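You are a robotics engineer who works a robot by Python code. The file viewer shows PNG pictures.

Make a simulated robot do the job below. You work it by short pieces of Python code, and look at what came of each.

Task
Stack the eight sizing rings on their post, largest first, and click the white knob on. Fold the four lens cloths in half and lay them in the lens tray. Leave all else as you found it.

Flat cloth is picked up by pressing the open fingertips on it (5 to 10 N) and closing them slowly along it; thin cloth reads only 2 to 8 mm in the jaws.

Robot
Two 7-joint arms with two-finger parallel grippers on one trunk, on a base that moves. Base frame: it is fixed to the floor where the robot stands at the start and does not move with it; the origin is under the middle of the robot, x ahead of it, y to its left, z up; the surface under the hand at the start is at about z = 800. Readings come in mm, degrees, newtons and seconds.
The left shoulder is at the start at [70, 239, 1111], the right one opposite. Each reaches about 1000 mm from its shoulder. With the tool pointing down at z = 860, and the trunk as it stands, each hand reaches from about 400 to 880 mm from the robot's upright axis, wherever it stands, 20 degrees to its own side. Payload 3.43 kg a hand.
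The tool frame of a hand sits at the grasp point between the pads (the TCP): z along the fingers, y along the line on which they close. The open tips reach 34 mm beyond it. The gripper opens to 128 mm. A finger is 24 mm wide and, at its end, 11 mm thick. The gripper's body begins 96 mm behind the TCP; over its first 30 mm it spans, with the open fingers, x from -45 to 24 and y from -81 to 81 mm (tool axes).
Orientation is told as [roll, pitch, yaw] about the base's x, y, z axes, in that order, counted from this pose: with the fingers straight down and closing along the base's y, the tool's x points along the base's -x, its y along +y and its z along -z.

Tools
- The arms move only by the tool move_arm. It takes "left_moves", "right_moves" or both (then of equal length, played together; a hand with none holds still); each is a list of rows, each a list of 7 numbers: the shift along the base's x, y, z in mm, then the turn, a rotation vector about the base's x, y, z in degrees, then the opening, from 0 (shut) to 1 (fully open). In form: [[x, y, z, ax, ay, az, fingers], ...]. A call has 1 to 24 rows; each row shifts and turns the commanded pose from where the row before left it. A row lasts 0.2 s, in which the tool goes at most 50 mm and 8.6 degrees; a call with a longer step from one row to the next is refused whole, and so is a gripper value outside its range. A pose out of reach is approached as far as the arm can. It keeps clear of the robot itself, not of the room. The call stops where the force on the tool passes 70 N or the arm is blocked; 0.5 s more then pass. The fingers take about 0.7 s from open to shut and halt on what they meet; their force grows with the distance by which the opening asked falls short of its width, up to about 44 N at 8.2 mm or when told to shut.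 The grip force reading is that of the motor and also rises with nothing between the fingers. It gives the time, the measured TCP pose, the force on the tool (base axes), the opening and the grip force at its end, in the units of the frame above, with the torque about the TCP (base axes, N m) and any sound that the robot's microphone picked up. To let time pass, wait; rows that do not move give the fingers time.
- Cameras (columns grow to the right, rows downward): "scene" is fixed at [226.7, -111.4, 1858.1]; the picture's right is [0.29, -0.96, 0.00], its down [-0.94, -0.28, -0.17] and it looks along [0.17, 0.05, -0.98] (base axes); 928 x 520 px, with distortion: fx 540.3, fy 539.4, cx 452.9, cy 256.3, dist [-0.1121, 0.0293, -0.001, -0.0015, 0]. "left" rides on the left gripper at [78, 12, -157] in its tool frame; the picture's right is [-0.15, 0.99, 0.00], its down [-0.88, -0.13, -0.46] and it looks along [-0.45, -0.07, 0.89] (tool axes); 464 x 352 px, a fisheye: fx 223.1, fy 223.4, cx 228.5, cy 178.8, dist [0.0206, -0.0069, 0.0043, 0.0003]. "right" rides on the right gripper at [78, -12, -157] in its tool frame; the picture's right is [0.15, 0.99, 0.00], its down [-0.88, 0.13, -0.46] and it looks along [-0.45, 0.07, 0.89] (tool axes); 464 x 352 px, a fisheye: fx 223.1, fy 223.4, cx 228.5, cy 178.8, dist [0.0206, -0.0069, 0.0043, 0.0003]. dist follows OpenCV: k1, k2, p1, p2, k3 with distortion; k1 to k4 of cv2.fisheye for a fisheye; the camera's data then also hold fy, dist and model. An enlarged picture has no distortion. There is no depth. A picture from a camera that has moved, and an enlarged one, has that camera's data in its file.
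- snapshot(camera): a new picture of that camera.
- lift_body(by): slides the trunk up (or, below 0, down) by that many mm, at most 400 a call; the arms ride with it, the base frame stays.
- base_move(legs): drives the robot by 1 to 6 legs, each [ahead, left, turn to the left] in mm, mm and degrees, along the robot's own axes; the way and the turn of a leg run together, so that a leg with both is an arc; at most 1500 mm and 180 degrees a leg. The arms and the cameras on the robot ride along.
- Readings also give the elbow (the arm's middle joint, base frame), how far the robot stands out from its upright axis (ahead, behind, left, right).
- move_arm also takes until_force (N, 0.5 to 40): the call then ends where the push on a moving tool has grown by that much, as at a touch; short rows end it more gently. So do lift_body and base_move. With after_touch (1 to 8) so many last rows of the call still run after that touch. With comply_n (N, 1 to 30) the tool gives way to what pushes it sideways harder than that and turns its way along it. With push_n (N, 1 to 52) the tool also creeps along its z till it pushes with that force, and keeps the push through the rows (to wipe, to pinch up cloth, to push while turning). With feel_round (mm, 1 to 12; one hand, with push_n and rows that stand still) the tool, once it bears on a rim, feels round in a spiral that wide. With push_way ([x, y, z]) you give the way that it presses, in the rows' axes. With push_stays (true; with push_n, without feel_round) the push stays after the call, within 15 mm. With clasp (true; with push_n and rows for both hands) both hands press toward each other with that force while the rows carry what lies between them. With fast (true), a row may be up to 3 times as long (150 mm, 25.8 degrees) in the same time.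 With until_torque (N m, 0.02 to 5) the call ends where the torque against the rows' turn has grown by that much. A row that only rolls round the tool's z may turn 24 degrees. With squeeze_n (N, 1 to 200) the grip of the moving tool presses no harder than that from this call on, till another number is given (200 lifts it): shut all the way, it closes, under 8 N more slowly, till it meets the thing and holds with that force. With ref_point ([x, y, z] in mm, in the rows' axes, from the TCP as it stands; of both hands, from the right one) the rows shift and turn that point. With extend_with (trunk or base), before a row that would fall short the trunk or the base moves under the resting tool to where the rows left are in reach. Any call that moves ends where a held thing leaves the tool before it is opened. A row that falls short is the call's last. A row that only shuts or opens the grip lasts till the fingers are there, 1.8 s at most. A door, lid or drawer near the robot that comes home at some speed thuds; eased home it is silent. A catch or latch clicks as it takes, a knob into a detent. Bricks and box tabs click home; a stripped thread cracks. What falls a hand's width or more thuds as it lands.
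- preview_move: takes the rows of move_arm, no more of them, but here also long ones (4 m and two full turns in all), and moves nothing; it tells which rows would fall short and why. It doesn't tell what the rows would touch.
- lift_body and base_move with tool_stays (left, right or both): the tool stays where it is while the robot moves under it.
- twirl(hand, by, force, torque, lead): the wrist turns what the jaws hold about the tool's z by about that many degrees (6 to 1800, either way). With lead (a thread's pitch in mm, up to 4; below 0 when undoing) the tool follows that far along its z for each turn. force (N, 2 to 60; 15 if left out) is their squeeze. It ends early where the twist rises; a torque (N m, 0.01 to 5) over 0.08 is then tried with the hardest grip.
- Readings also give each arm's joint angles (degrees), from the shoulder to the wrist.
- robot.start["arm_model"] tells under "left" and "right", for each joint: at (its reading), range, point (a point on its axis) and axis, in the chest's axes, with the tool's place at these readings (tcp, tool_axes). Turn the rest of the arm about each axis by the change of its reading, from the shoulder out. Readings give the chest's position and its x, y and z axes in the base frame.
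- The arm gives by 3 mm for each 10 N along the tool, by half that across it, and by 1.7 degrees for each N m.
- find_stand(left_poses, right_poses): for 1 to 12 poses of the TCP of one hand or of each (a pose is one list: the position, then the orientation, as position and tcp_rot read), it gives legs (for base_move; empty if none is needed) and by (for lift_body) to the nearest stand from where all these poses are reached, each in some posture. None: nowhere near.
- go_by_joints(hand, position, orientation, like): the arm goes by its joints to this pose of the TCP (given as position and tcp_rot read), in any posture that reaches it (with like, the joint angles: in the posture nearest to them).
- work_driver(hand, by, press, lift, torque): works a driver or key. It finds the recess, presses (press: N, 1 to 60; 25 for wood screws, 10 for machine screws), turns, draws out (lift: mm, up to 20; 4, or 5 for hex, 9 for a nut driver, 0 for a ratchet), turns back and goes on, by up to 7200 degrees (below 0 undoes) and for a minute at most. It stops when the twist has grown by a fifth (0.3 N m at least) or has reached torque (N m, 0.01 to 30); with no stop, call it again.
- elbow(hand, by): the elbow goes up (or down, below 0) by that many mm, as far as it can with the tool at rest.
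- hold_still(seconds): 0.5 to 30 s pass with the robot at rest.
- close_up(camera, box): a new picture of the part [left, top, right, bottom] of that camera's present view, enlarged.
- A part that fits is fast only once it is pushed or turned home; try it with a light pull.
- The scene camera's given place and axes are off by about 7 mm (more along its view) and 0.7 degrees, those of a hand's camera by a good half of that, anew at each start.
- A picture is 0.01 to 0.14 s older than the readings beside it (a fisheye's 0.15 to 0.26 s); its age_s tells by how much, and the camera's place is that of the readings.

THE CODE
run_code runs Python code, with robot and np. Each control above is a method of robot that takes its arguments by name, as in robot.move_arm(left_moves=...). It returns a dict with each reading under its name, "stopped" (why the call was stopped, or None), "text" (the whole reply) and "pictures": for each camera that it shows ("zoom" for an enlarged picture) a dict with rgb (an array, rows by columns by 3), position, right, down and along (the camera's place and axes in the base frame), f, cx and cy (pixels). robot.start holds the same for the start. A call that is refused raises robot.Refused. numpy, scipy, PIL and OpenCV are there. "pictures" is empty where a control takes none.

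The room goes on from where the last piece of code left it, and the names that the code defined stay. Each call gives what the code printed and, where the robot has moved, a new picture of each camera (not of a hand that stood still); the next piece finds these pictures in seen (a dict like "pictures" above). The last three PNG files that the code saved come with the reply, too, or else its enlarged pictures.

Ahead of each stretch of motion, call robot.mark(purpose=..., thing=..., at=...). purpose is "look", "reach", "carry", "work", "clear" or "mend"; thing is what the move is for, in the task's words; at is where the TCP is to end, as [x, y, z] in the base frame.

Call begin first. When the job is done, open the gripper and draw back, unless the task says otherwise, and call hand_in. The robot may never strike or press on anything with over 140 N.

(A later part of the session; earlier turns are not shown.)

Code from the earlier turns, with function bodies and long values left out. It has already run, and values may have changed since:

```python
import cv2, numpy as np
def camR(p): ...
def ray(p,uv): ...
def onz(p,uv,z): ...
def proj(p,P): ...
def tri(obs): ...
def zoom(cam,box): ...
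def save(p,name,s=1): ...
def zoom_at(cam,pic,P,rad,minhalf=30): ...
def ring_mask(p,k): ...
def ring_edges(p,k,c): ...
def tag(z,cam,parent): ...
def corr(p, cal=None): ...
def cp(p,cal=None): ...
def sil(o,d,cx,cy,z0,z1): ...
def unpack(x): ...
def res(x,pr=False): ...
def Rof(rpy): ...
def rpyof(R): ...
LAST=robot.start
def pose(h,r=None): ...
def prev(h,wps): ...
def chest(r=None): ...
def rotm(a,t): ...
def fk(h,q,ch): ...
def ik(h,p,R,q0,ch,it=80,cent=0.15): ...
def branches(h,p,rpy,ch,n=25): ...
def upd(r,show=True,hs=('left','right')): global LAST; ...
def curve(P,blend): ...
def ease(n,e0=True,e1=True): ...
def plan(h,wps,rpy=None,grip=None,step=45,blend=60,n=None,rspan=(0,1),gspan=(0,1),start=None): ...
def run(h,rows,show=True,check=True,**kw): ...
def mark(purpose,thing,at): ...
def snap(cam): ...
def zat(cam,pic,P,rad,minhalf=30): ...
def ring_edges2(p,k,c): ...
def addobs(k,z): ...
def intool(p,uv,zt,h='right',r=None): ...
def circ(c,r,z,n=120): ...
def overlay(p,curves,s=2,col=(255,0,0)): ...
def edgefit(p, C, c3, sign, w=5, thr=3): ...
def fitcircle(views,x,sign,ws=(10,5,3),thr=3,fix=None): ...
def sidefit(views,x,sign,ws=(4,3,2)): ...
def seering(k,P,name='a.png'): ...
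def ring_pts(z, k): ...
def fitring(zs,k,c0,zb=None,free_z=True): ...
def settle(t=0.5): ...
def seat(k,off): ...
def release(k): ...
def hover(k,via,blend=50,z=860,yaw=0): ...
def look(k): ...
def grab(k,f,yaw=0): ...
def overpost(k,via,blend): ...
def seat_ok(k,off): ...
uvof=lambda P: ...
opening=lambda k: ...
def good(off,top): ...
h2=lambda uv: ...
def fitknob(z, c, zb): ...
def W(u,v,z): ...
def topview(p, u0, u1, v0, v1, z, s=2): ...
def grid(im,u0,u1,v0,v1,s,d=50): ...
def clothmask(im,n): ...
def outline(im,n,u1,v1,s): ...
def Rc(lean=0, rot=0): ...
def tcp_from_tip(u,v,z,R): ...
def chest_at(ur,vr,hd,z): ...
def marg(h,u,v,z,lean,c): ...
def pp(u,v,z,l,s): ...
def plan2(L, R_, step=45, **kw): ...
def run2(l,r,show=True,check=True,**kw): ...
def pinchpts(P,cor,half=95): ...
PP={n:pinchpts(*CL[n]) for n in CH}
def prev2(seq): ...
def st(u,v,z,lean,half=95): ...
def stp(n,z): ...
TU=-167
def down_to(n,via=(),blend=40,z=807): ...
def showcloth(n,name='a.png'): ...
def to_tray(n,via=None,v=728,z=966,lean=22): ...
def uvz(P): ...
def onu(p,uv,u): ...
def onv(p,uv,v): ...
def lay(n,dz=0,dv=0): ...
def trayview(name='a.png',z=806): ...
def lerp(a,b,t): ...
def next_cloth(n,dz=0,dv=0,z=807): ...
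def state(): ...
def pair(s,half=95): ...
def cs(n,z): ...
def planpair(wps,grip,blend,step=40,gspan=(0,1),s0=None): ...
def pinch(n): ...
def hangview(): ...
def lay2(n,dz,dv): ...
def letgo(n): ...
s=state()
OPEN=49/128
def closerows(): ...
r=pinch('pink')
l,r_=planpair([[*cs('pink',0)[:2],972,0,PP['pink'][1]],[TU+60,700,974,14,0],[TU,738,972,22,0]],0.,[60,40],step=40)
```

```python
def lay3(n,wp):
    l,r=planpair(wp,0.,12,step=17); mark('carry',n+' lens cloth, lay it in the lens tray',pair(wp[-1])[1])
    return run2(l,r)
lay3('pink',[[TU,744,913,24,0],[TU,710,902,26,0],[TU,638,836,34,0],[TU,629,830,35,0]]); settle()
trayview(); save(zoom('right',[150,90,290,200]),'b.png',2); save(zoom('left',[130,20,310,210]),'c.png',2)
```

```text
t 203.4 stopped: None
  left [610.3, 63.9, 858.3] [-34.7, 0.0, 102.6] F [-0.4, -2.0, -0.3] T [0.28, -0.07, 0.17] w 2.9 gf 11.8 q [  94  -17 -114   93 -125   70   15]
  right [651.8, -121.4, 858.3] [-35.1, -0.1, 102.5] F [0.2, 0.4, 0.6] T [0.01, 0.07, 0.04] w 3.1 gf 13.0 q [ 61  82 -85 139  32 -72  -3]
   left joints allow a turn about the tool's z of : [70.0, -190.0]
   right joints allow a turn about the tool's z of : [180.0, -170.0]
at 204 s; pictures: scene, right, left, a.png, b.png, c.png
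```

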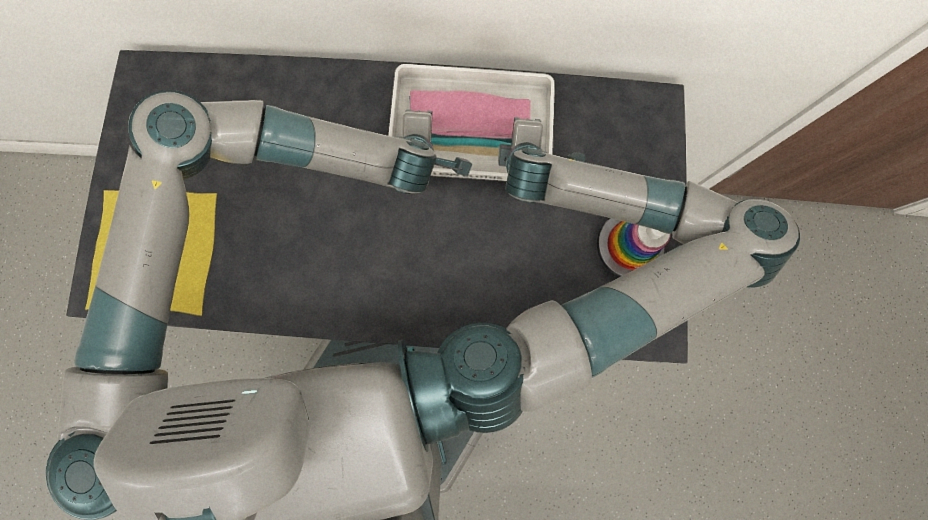

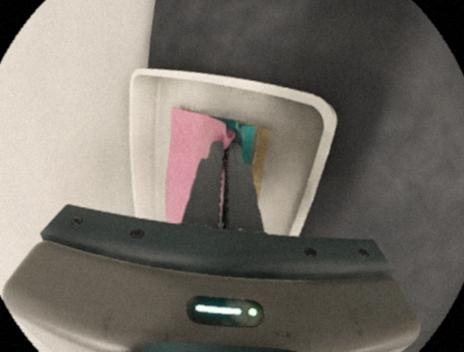

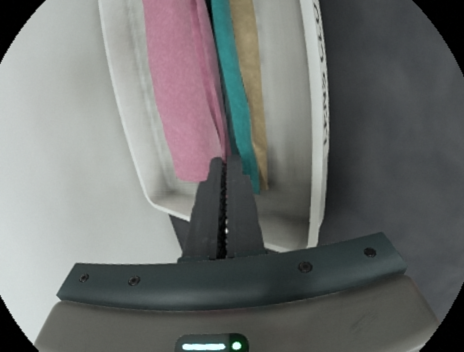

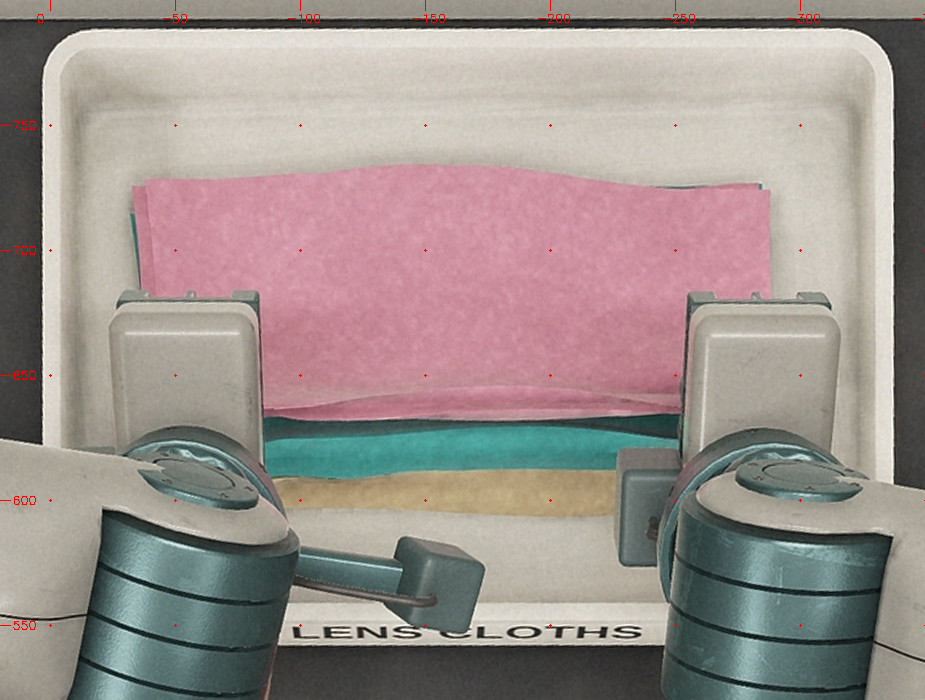

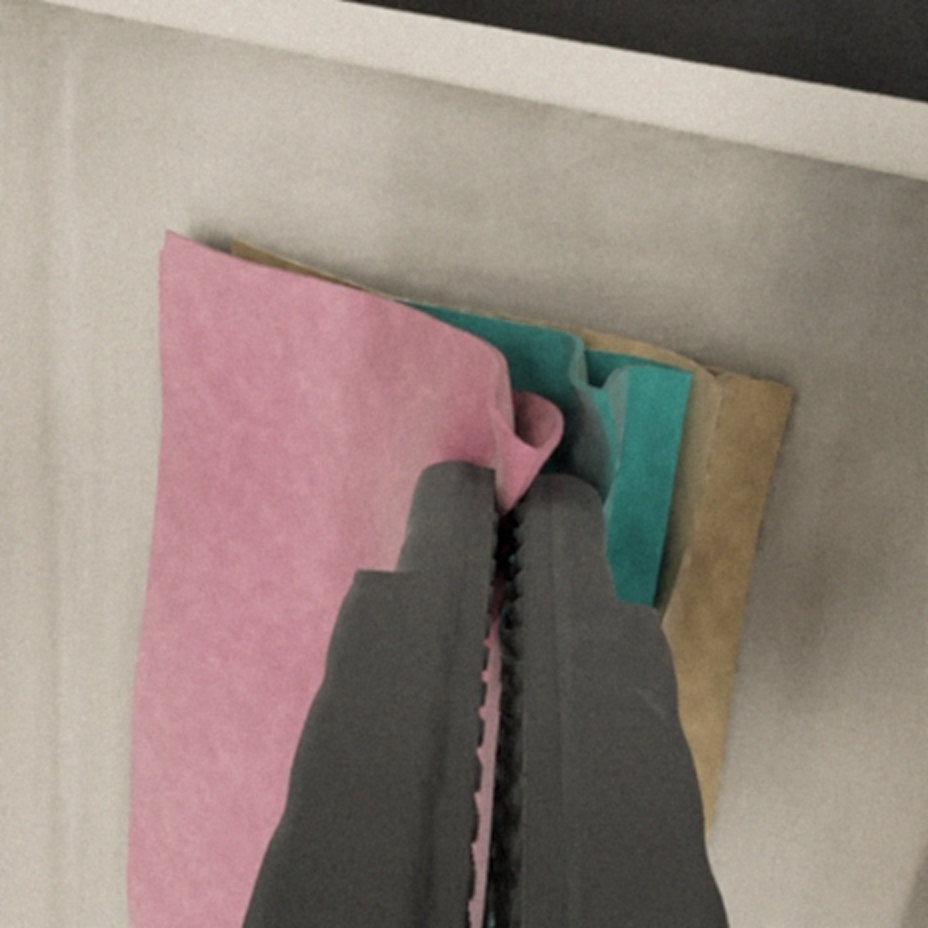

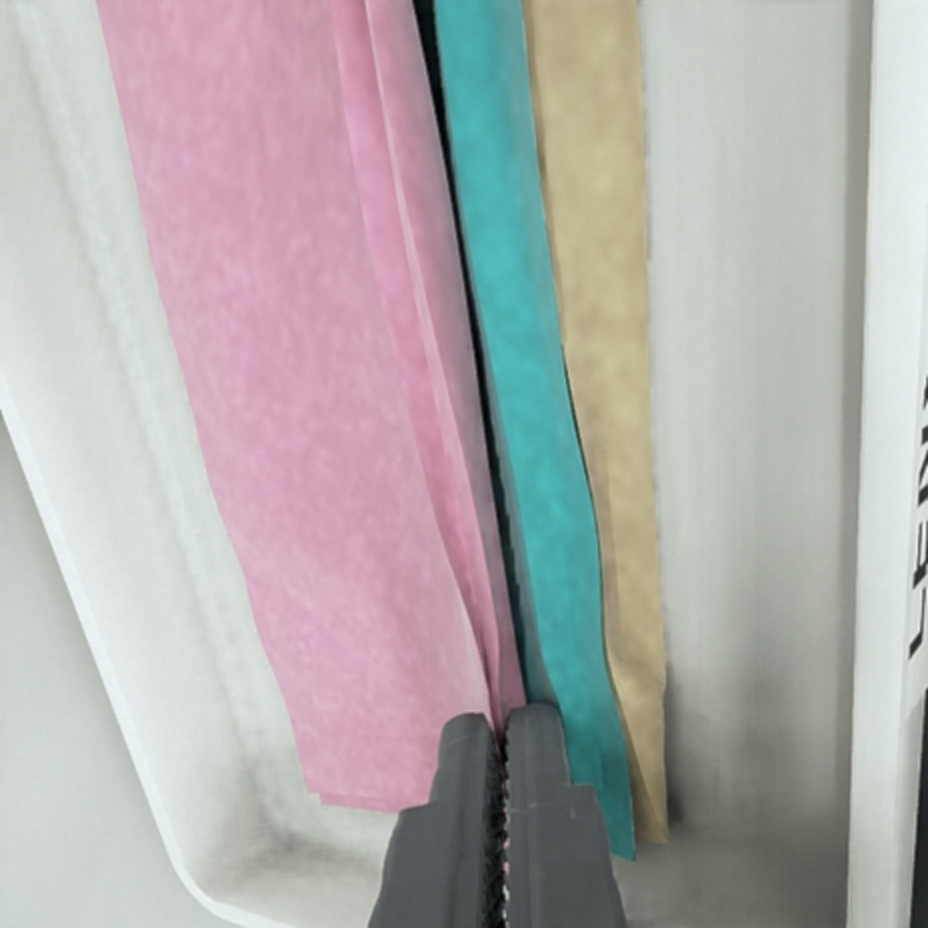

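```python
print(LAST['right_elbow'])
letgo('pink')
s=state()
l,r=planpair([[TU,s[1]-12,s[2]+24,31,0],[TU+15,612,892,16,0],[180,560,888,0,0],cs('yellow',880),cs('yellow',807)],OPEN,[12,25,90,55],gspan=(0.25,0.6),step=48)
print(len(l)); mark('reach','yellow lens cloth',pair(cs('yellow',807))[1])
run2(l,r); settle(); showcloth('yellow'); trayview('b.png')
```

```text
[482.0, -476.0, 1138.0]
24
Traceback (most recent call last):
  File "code76", line 7, in <module>
    run2(l,r); settle(); showcloth('yellow'); trayview('b.png')
    ~~~~^^^^^
  File "code53", line 10, in run2
    x=robot.move_arm(left_moves=l,right_moves=r,**kw); GRIP['left']=l[-1][6]; GRIP['right']=r[-1][6]; return upd(x,show)
Refused: row 2 steps farther than a row can; nothing moved
at 205 s; pictures: scene, right, left
```

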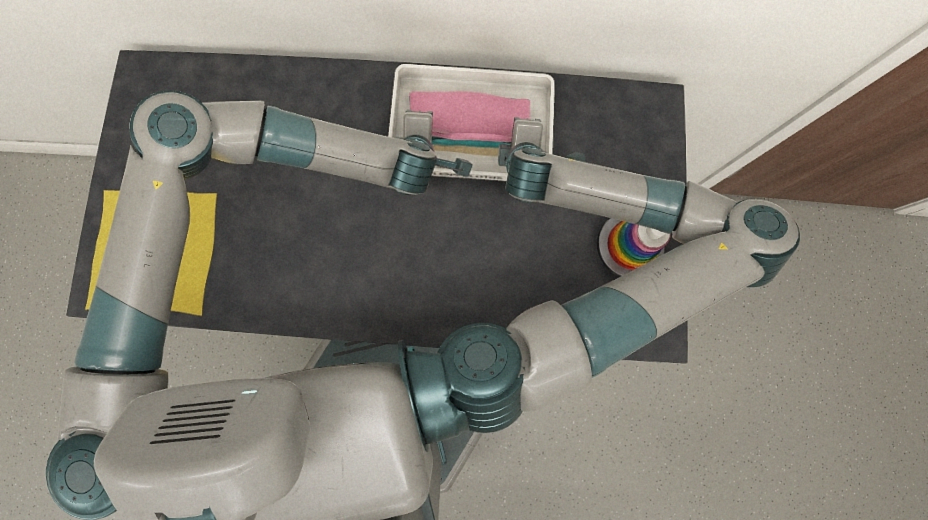

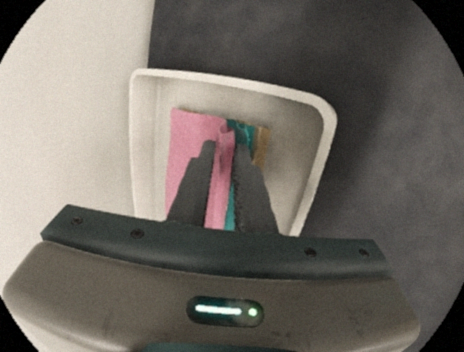

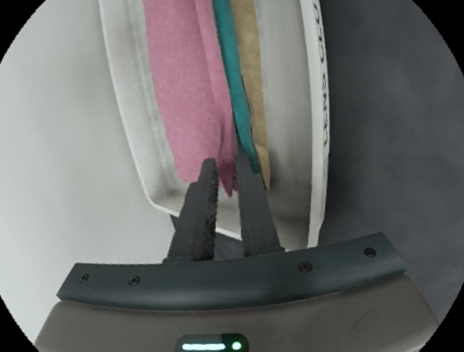

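```python
settle(); trayview('c.png')
s=state()
l,r=planpair([[TU,s[1]-10,s[2]+24,32,0],[TU+15,614,892,22,0],[TU+130,600,890,7,0],[180,550,888,0,0],cs('yellow',880),cs('yellow',807)],OPEN,[12,25,40,90,55],gspan=(0.25,0.6),step=49)
A=np.array(l+r); print(len(l),np.linalg.norm(A[:,:3],axis=1).max(),np.linalg.norm(A[:,3:6],axis=1).max())
mark('reach','yellow lens cloth',pair(cs('yellow',807))[1])
run2(l,r); settle(); showcloth('yellow'); trayview('b.png')
```

```text
21 41.21779070864148 8.129929351315624
t 210.5 stopped: None
  left [217.2, 620.3, 842.1] [0.2, 0.2, 104.3] F [-0.3, 0.1, 0.2] T [-0.01, -0.07, 0.01] w 48.0 gf 0.1 q [  96   71 -114  119  -97   73  -58]
  right [263.0, 435.7, 841.4] [-0.2, 0.2, 104.2] F [0.4, 0.1, 0.3] T [-0.02, 0.07, 0.0] w 47.8 gf 0.0 q [ 74 -15 -90  88  74 -94  28]
   left joints allow a turn about the tool's z of : [110.0, -230.0]
   right joints allow a turn about the tool's z of : [150.0, -200.0]
at 211 s; pictures: scene, right, left, c.png, a.png, b.png
```

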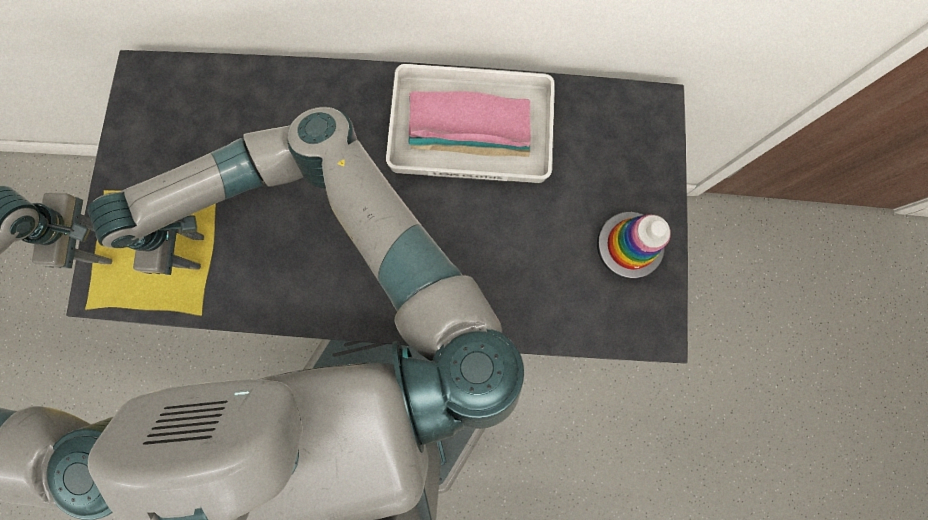

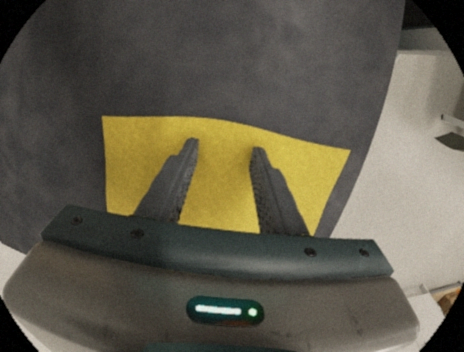

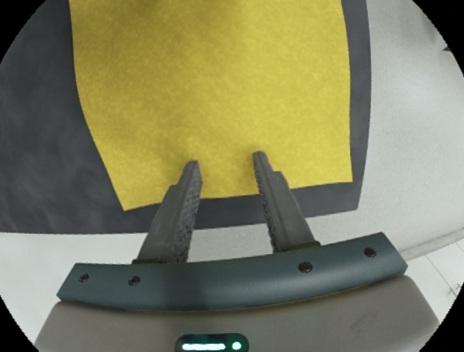

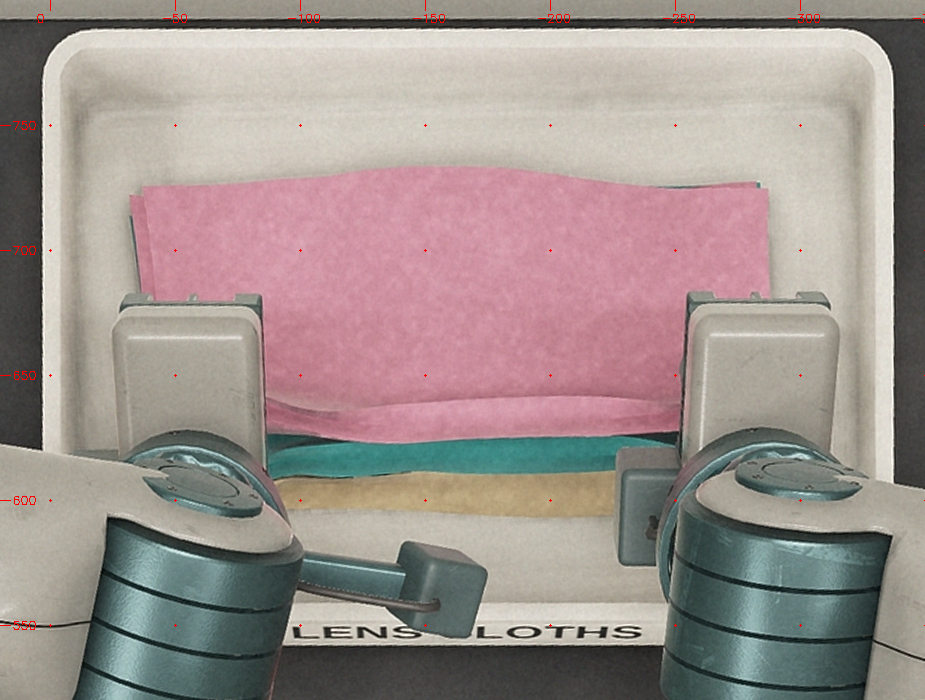

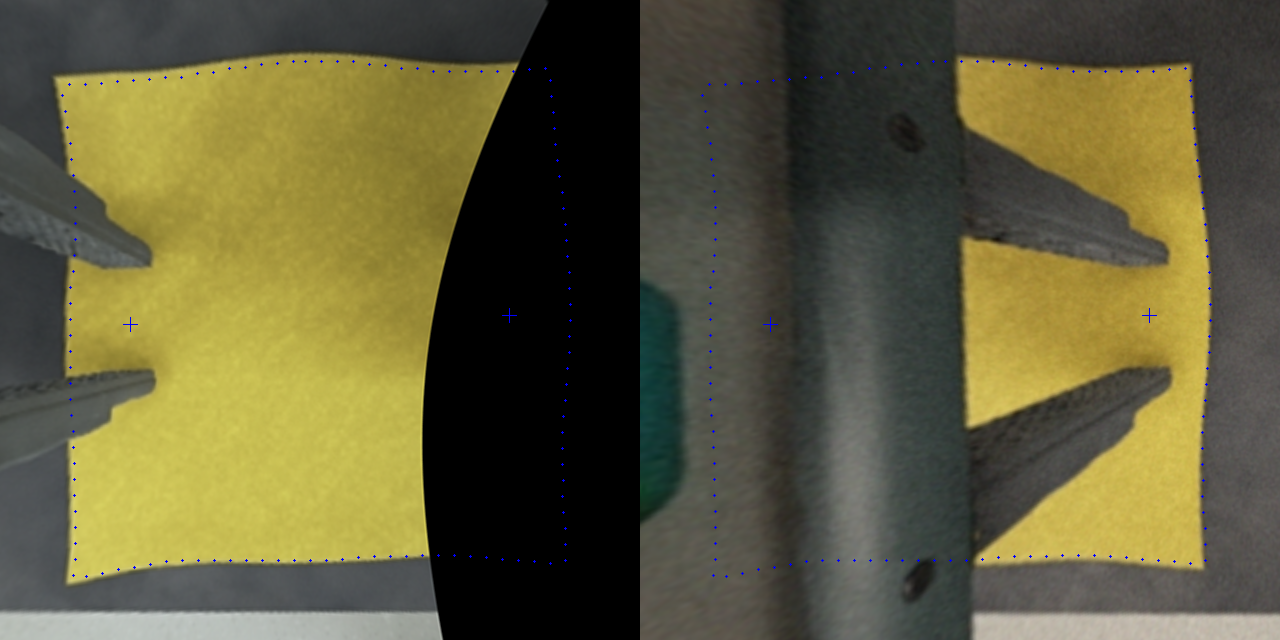

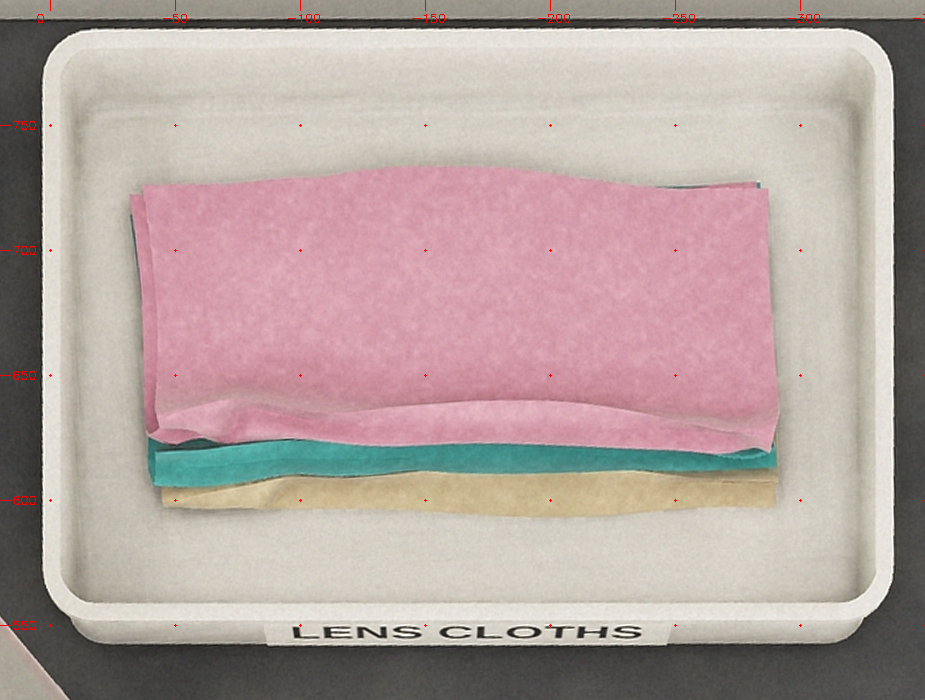

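```python
OPEN=41/128
def closerows(): return [[0,0,0,0,0,0,float(w/128)] for w in (34,27,20,13,0,0)]
r=pinch('yellow'); showcloth('yellow'); save(zoom('left',[195,115,260,190]),'b.png'); save(zoom('right',[195,105,260,180]),'c.png')
```

```text
t 212.0 stopped: None
  left [216.4, 620.2, 835.3] [0.1, 0.2, 104.3] F [-2.0, 0.0, 8.8] T [0.07, 0.04, 0.02] w 40.8 gf 0.2 q [  95   71 -114  118  -98   72  -58]
  right [262.3, 435.8, 835.2] [-0.1, 0.0, 104.2] F [0.5, 2.1, 8.2] T [-0.03, 0.03, 0.0] w 40.8 gf 0.0 q [ 73 -15 -90  88  74 -94  28]
   left_mean force : [-0.84, 0.11, 4.4]
   right_mean force : [0.06, 1.01, 4.6]
   left joints allow a turn about the tool's z of : [110.0, -230.0]
   right joints allow a turn about the tool's z of : [150.0, -200.0]
t 215.0 stopped: None
  left [217.8, 620.1, 835.4] [0.0, 0.2, 104.3] F [1.5, -0.4, 8.1] T [0.04, -0.18, 0.0] w 1.9 gf 44.0 q [  95   71 -113  118  -98   72  -58]
  right [262.6, 435.8, 835.3] [-0.4, 0.1, 104.3] F [-0.2, 1.3, 6.2] T [0.1, 0.05, 0.06] w 1.9 gf 43.4 q [ 74 -15 -90  88  73 -94  28]
   left_mean force : [0.69, 0.52, 6.76]
   right_mean force : [-0.13, 0.6, 7.09]
   left joints allow a turn about the tool's z of : [110.0, -230.0]
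   right joints allow a turn about the tool's z of : [150.0, -200.0]
at 215 s; pictures: scene, right, left, a.png, b.png, c.png
```

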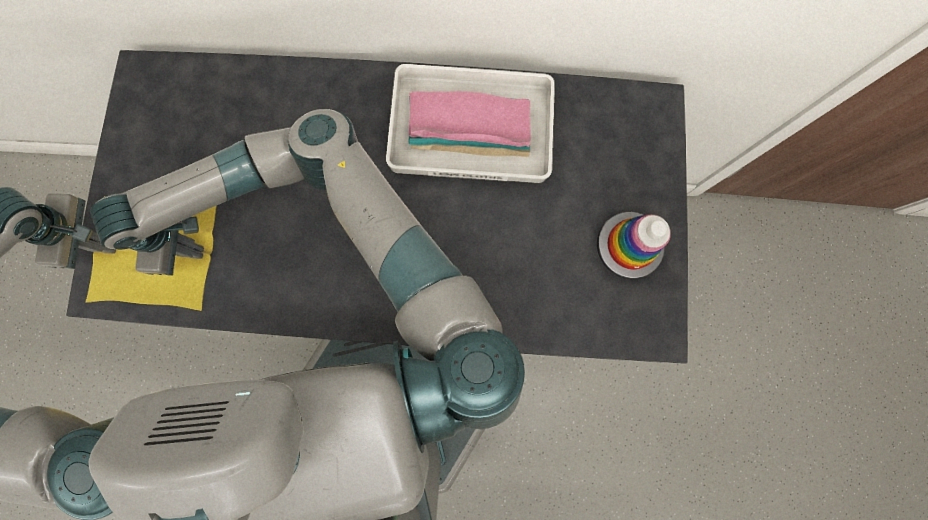

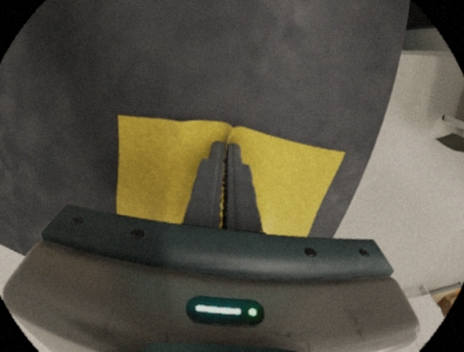

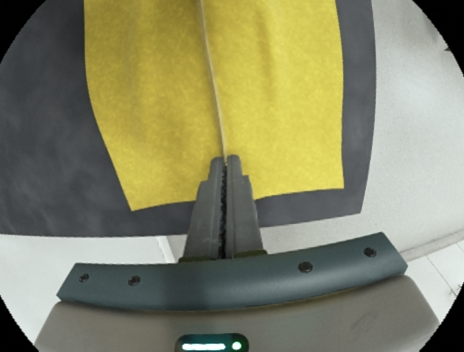

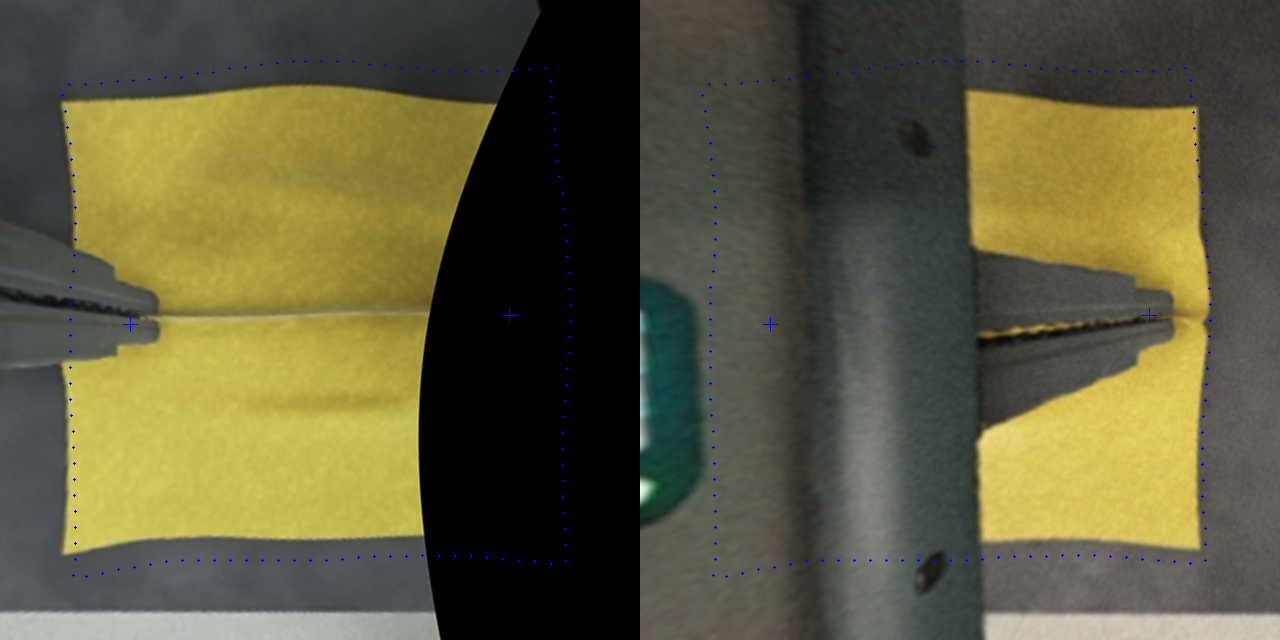

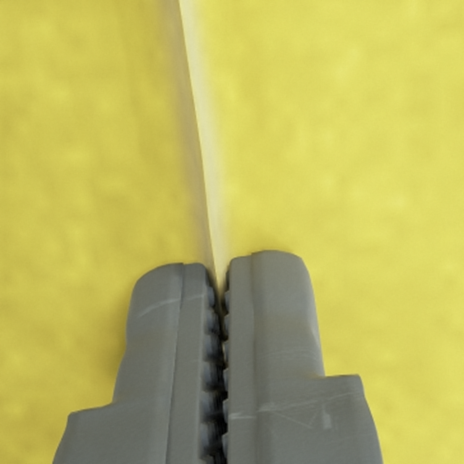

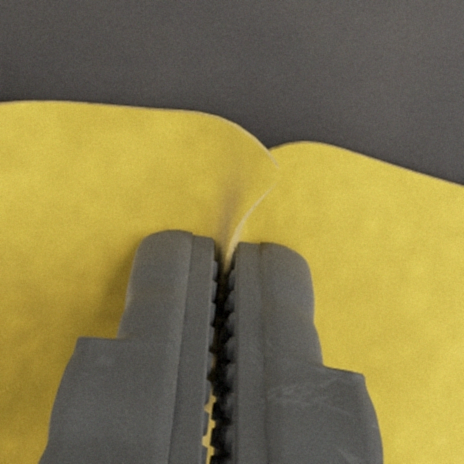

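```python
wp=[[*cs('yellow',0)[:2],945,0,PP['yellow'][1]],[330,480,978,0,0],[TU+60,700,980,14,0],[TU,738,978,22,0]]
l,r_=planpair(wp,0.,[45,70,40],step=46)
A=np.array(l+r_); print(len(l),np.linalg.norm(A[:,:3],axis=1).max())
mark('carry','yellow lens cloth, folded, to the lens tray',pair(wp[-1])[1])
run2(l,r_); settle(0.8)
ss=snap('scene'); sr=snap('right'); sl=snap('left')
B1=tag(zoom('scene',[375,30,565,180]),'scene',ss); B2=tag(zoom('right',[215,95,375,200]),'right',sr); B3=tag(zoom('left',[230,60,390,190]),'left',sl)
save(B1,'a.png'); save(B2,'b.png',2); save(B3,'c.png',2)
```

```text
21 44.93184591211717
t 220.5 stopped: None
  left [723.0, 89.2, 1005.8] [-21.8, -0.3, 102.7] F [-0.3, -2.3, -0.7] T [0.14, -0.1, 0.05] w 1.9 gf 44.2 q [ 102  -21 -101   58  -92   73  -27]
  right [765.3, -96.6, 1006.8] [-21.9, -0.2, 102.5] F [-0.3, 1.4, -0.1] T [0.09, 0.02, 0.01] w 1.9 gf 44.3 q [ 86  73 -78 114  74 -87 -32]
   left joints allow a turn about the tool's z of : [140.0, -200.0]
   right joints allow a turn about the tool's z of : [200.0, -140.0]
at 222 s; pictures: scene, right, left, a.png, b.png, c.png
```

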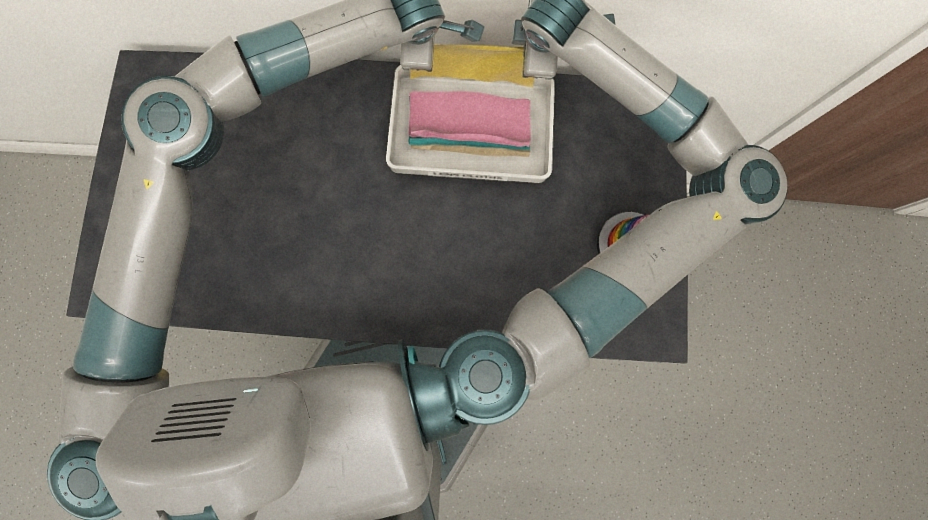

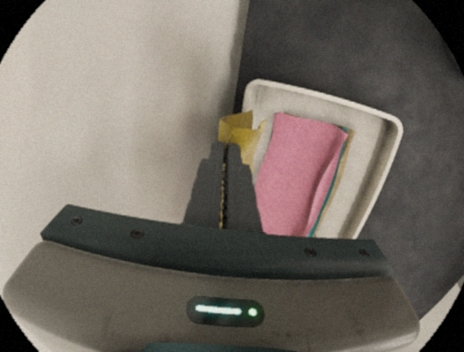

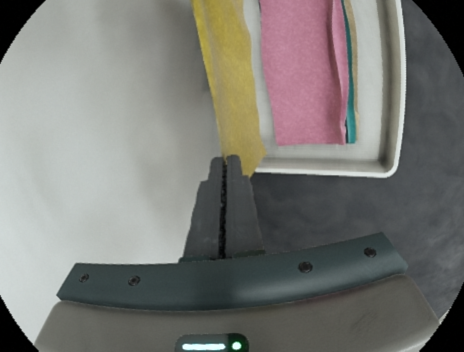

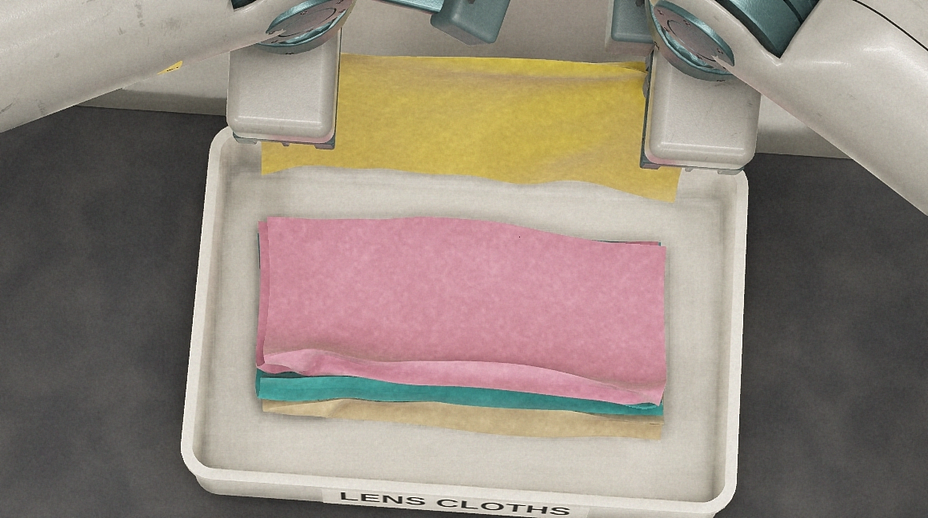

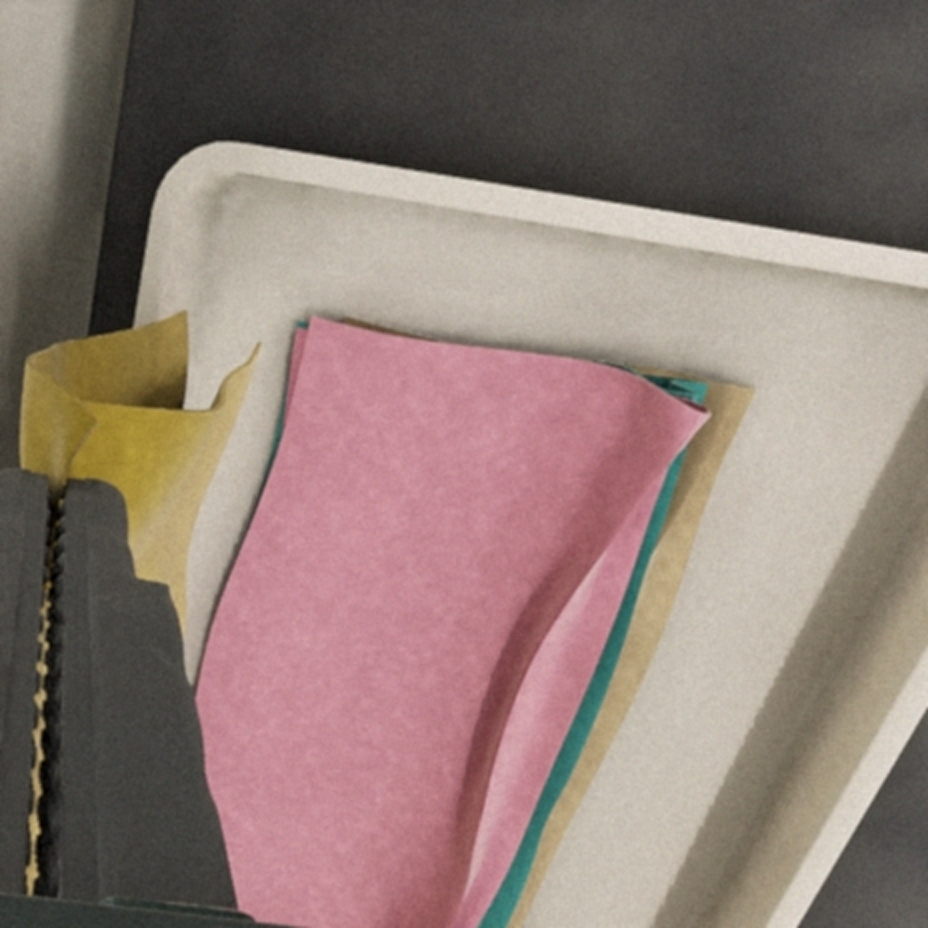

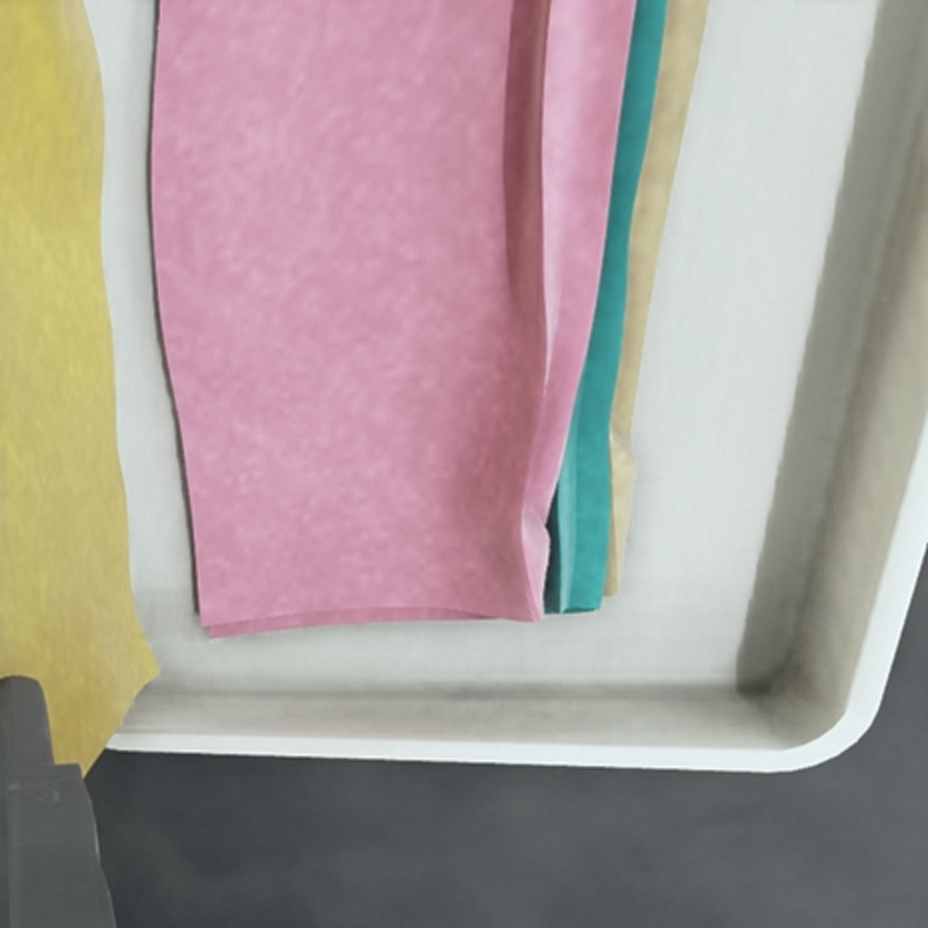

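```python
def t2(a,b): X,e=tri([(cp(a[0]),a[1]),(cp(b[0]),b[1])]); return uvz(X)[0],np.round(e[0],1)
print('pink fold right',t2((B2,h2((710,412))),(B1,(660,404))))
print('pink corner right',t2((B2,h2((311,317))),(B1,(666,247))))
print('pink corner left',t2((B3,h2((203,625))),(B1,(268,217))))
print('teal fold left',t2((B3,h2((601,609))),(B1,(261,399))))
print('tan fold right',t2((B2,h2((753,389))),(B1,(661,439))))
for uvp in [(549,330),(543,200),(544,50)]:
    best=min((t2((B3,h2(uvp)),(B1,(x,np.interp(x,[310,340,380,470,540,600],[349,354,361,361,364,380])))) for x in range(310,600,3)),key=lambda r:r[1]); print('ridge',best)
```

```text
pink fold right (array([-285.27,  611.23,  828.52]), np.float64(0.4))
pink corner right (array([-286.32,  721.97,  811.07]), np.float64(0.7))
pink corner left (array([-37.3 , 725.79, 806.37]), np.float64(0.6))
teal fold left (array([-43.61, 602.26, 814.94]), np.float64(1.0))
tan fold right (array([-289.92,  598.73,  803.99]), np.float64(0.6))
ridge (array([-125.57,  626.23,  829.59]), np.float64(0.2))
ridge (array([-156.24,  630.3 ,  825.35]), np.float64(0.2))
ridge (array([-187.84,  632.99,  822.74]), np.float64(0.4))
at 222 s; pictures: none, as the robot has not moved
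```

```python
lay3('yellow',[[TU,744,922,24,0],[TU,710,911,26,0],[TU,636,848,34,0],[TU,624,841,35,0]]); settle()
trayview(); save(zoom('right',[150,90,290,200]),'b.png',2); save(zoom('left',[130,20,310,210]),'c.png',2)
```

```text
t 224.9 stopped: None
  left [604.8, 63.2, 869.1] [-34.9, -0.1, 102.3] F [0.2, -2.2, -0.7] T [0.17, -0.03, 0.11] w 1.9 gf 43.7 q [  96  -16 -113   95 -124   71   16]
  right [646.6, -122.7, 868.8] [-35.0, -0.3, 102.8] F [-0.5, 1.2, 0.2] T [0.07, 0.0, 0.05] w 1.9 gf 44.6 q [ 64  83 -87 140  35 -73  -4]
   left joints allow a turn about the tool's z of : [70.0, -200.0]
   right joints allow a turn about the tool's z of : [180.0, -170.0]
at 225 s; pictures: scene, right, left, a.png, b.png, c.png
```

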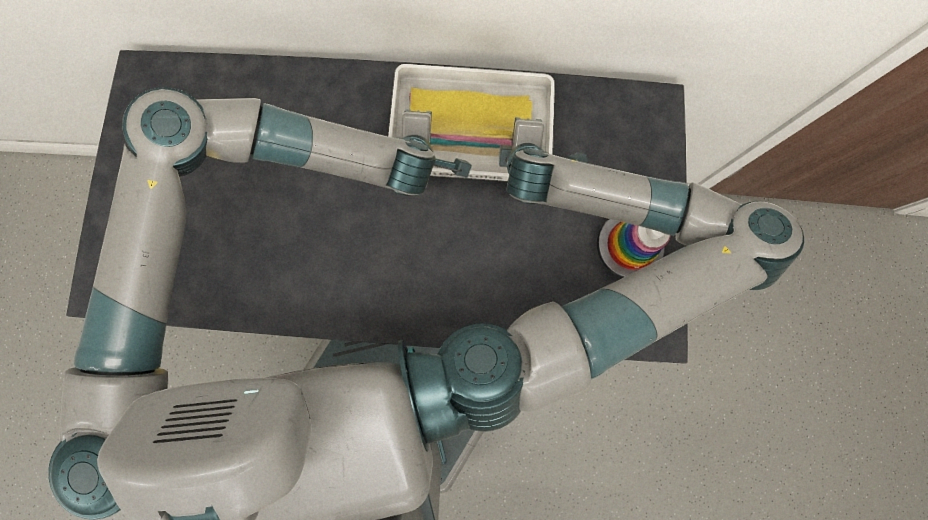

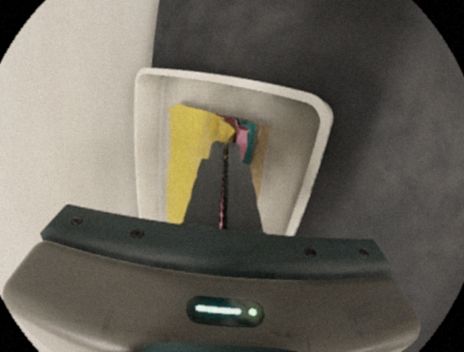

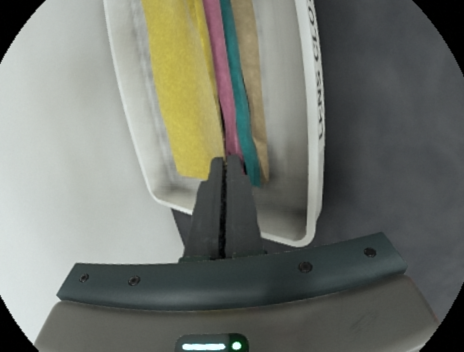

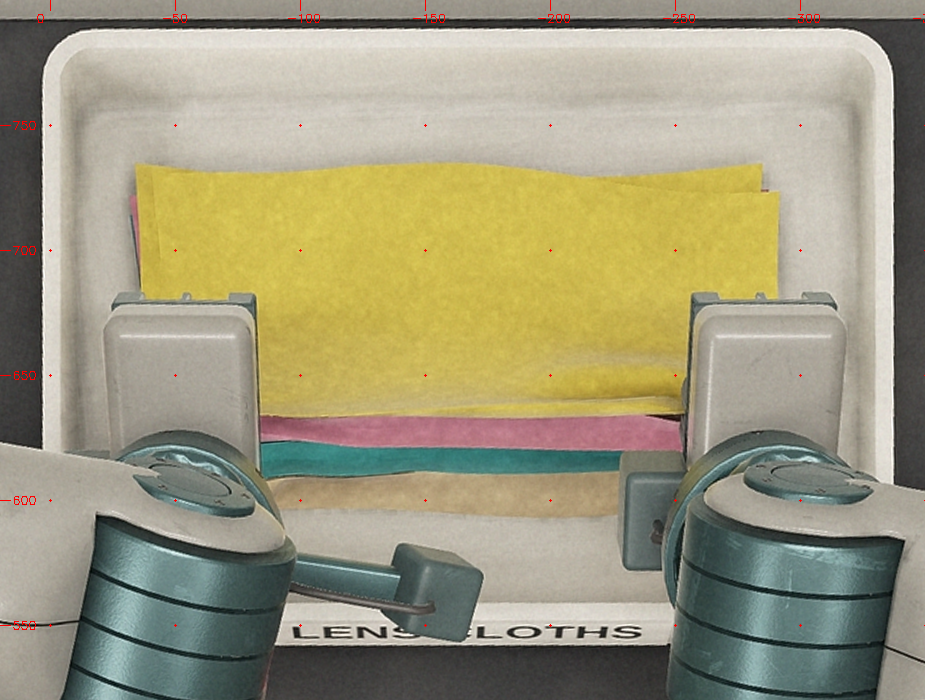

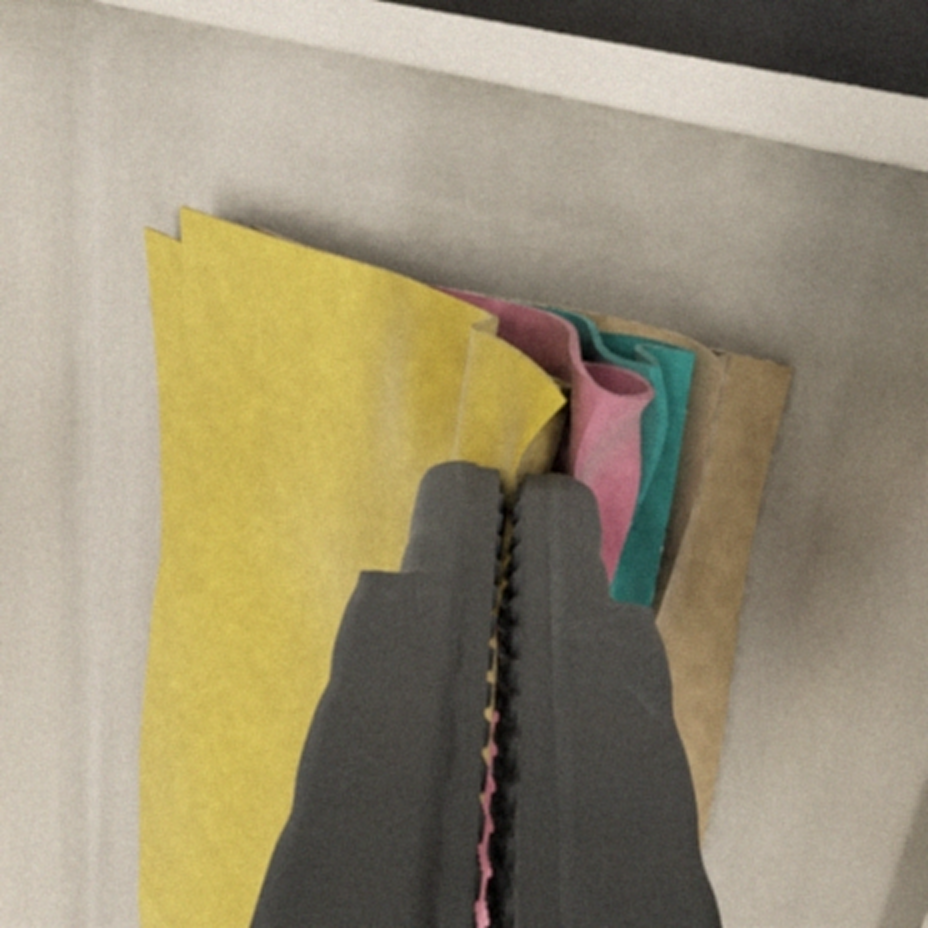

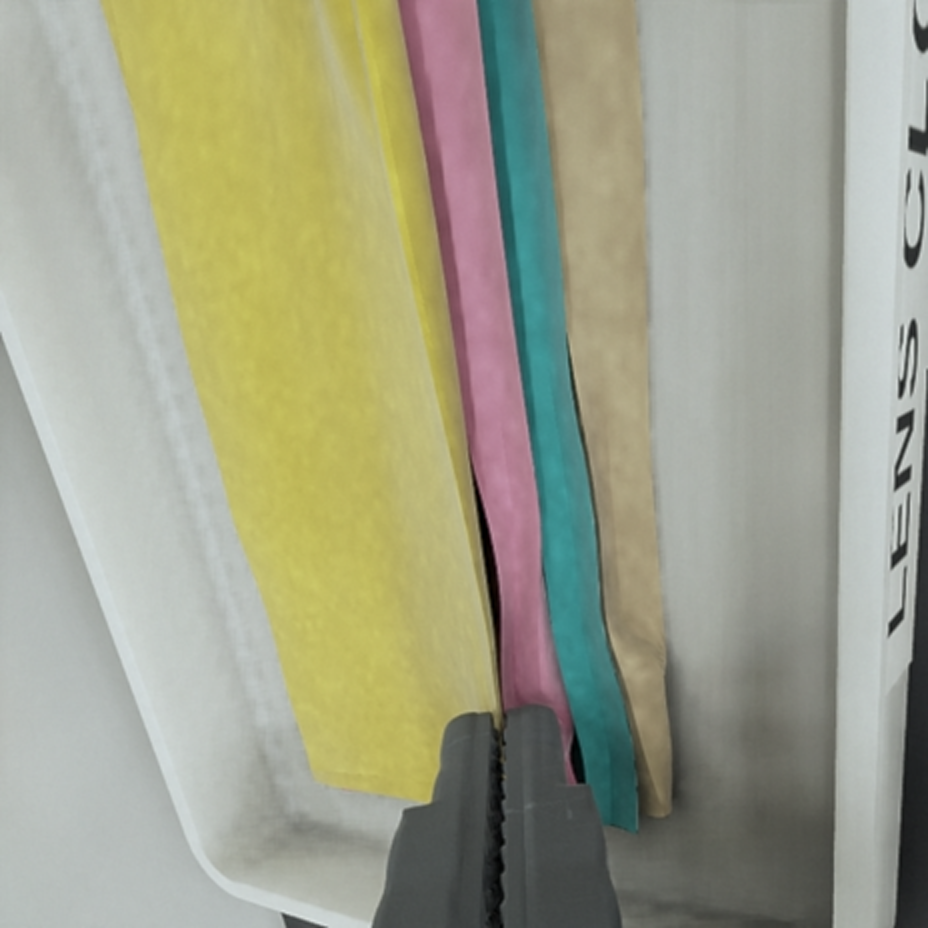

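```python
l,r=planpair([[TU,615,839,33,0]],0.,5,step=6); mark('carry','yellow lens cloth, lay it in the lens tray',pair([TU,615,839,33,0])[1])
run2(l,r); letgo('yellow'); settle()
trayview(); save(zoom('right',[150,90,290,200]),'b.png',2); save(zoom('left',[130,20,310,210]),'c.png',2)
```

```text
t 226.3 stopped: None
  left [597.6, 60.8, 867.0] [-32.9, 0.1, 102.8] F [-0.6, -2.5, -0.7] T [0.21, -0.16, 0.11] w 1.9 gf 43.6 q [  95  -16 -112   95 -122   71   16]
  right [640.1, -124.6, 866.9] [-32.9, 0.3, 102.6] F [-0.1, 0.9, 0.3] T [0.11, 0.06, 0.08] w 1.9 gf 44.1 q [ 65  83 -87 141  37 -74  -5]
   left joints allow a turn about the tool's z of : [80.0, -200.0]
   right joints allow a turn about the tool's z of : [180.0, -170.0]
at 227 s; pictures: scene, right, left, a.png, b.png, c.png
```

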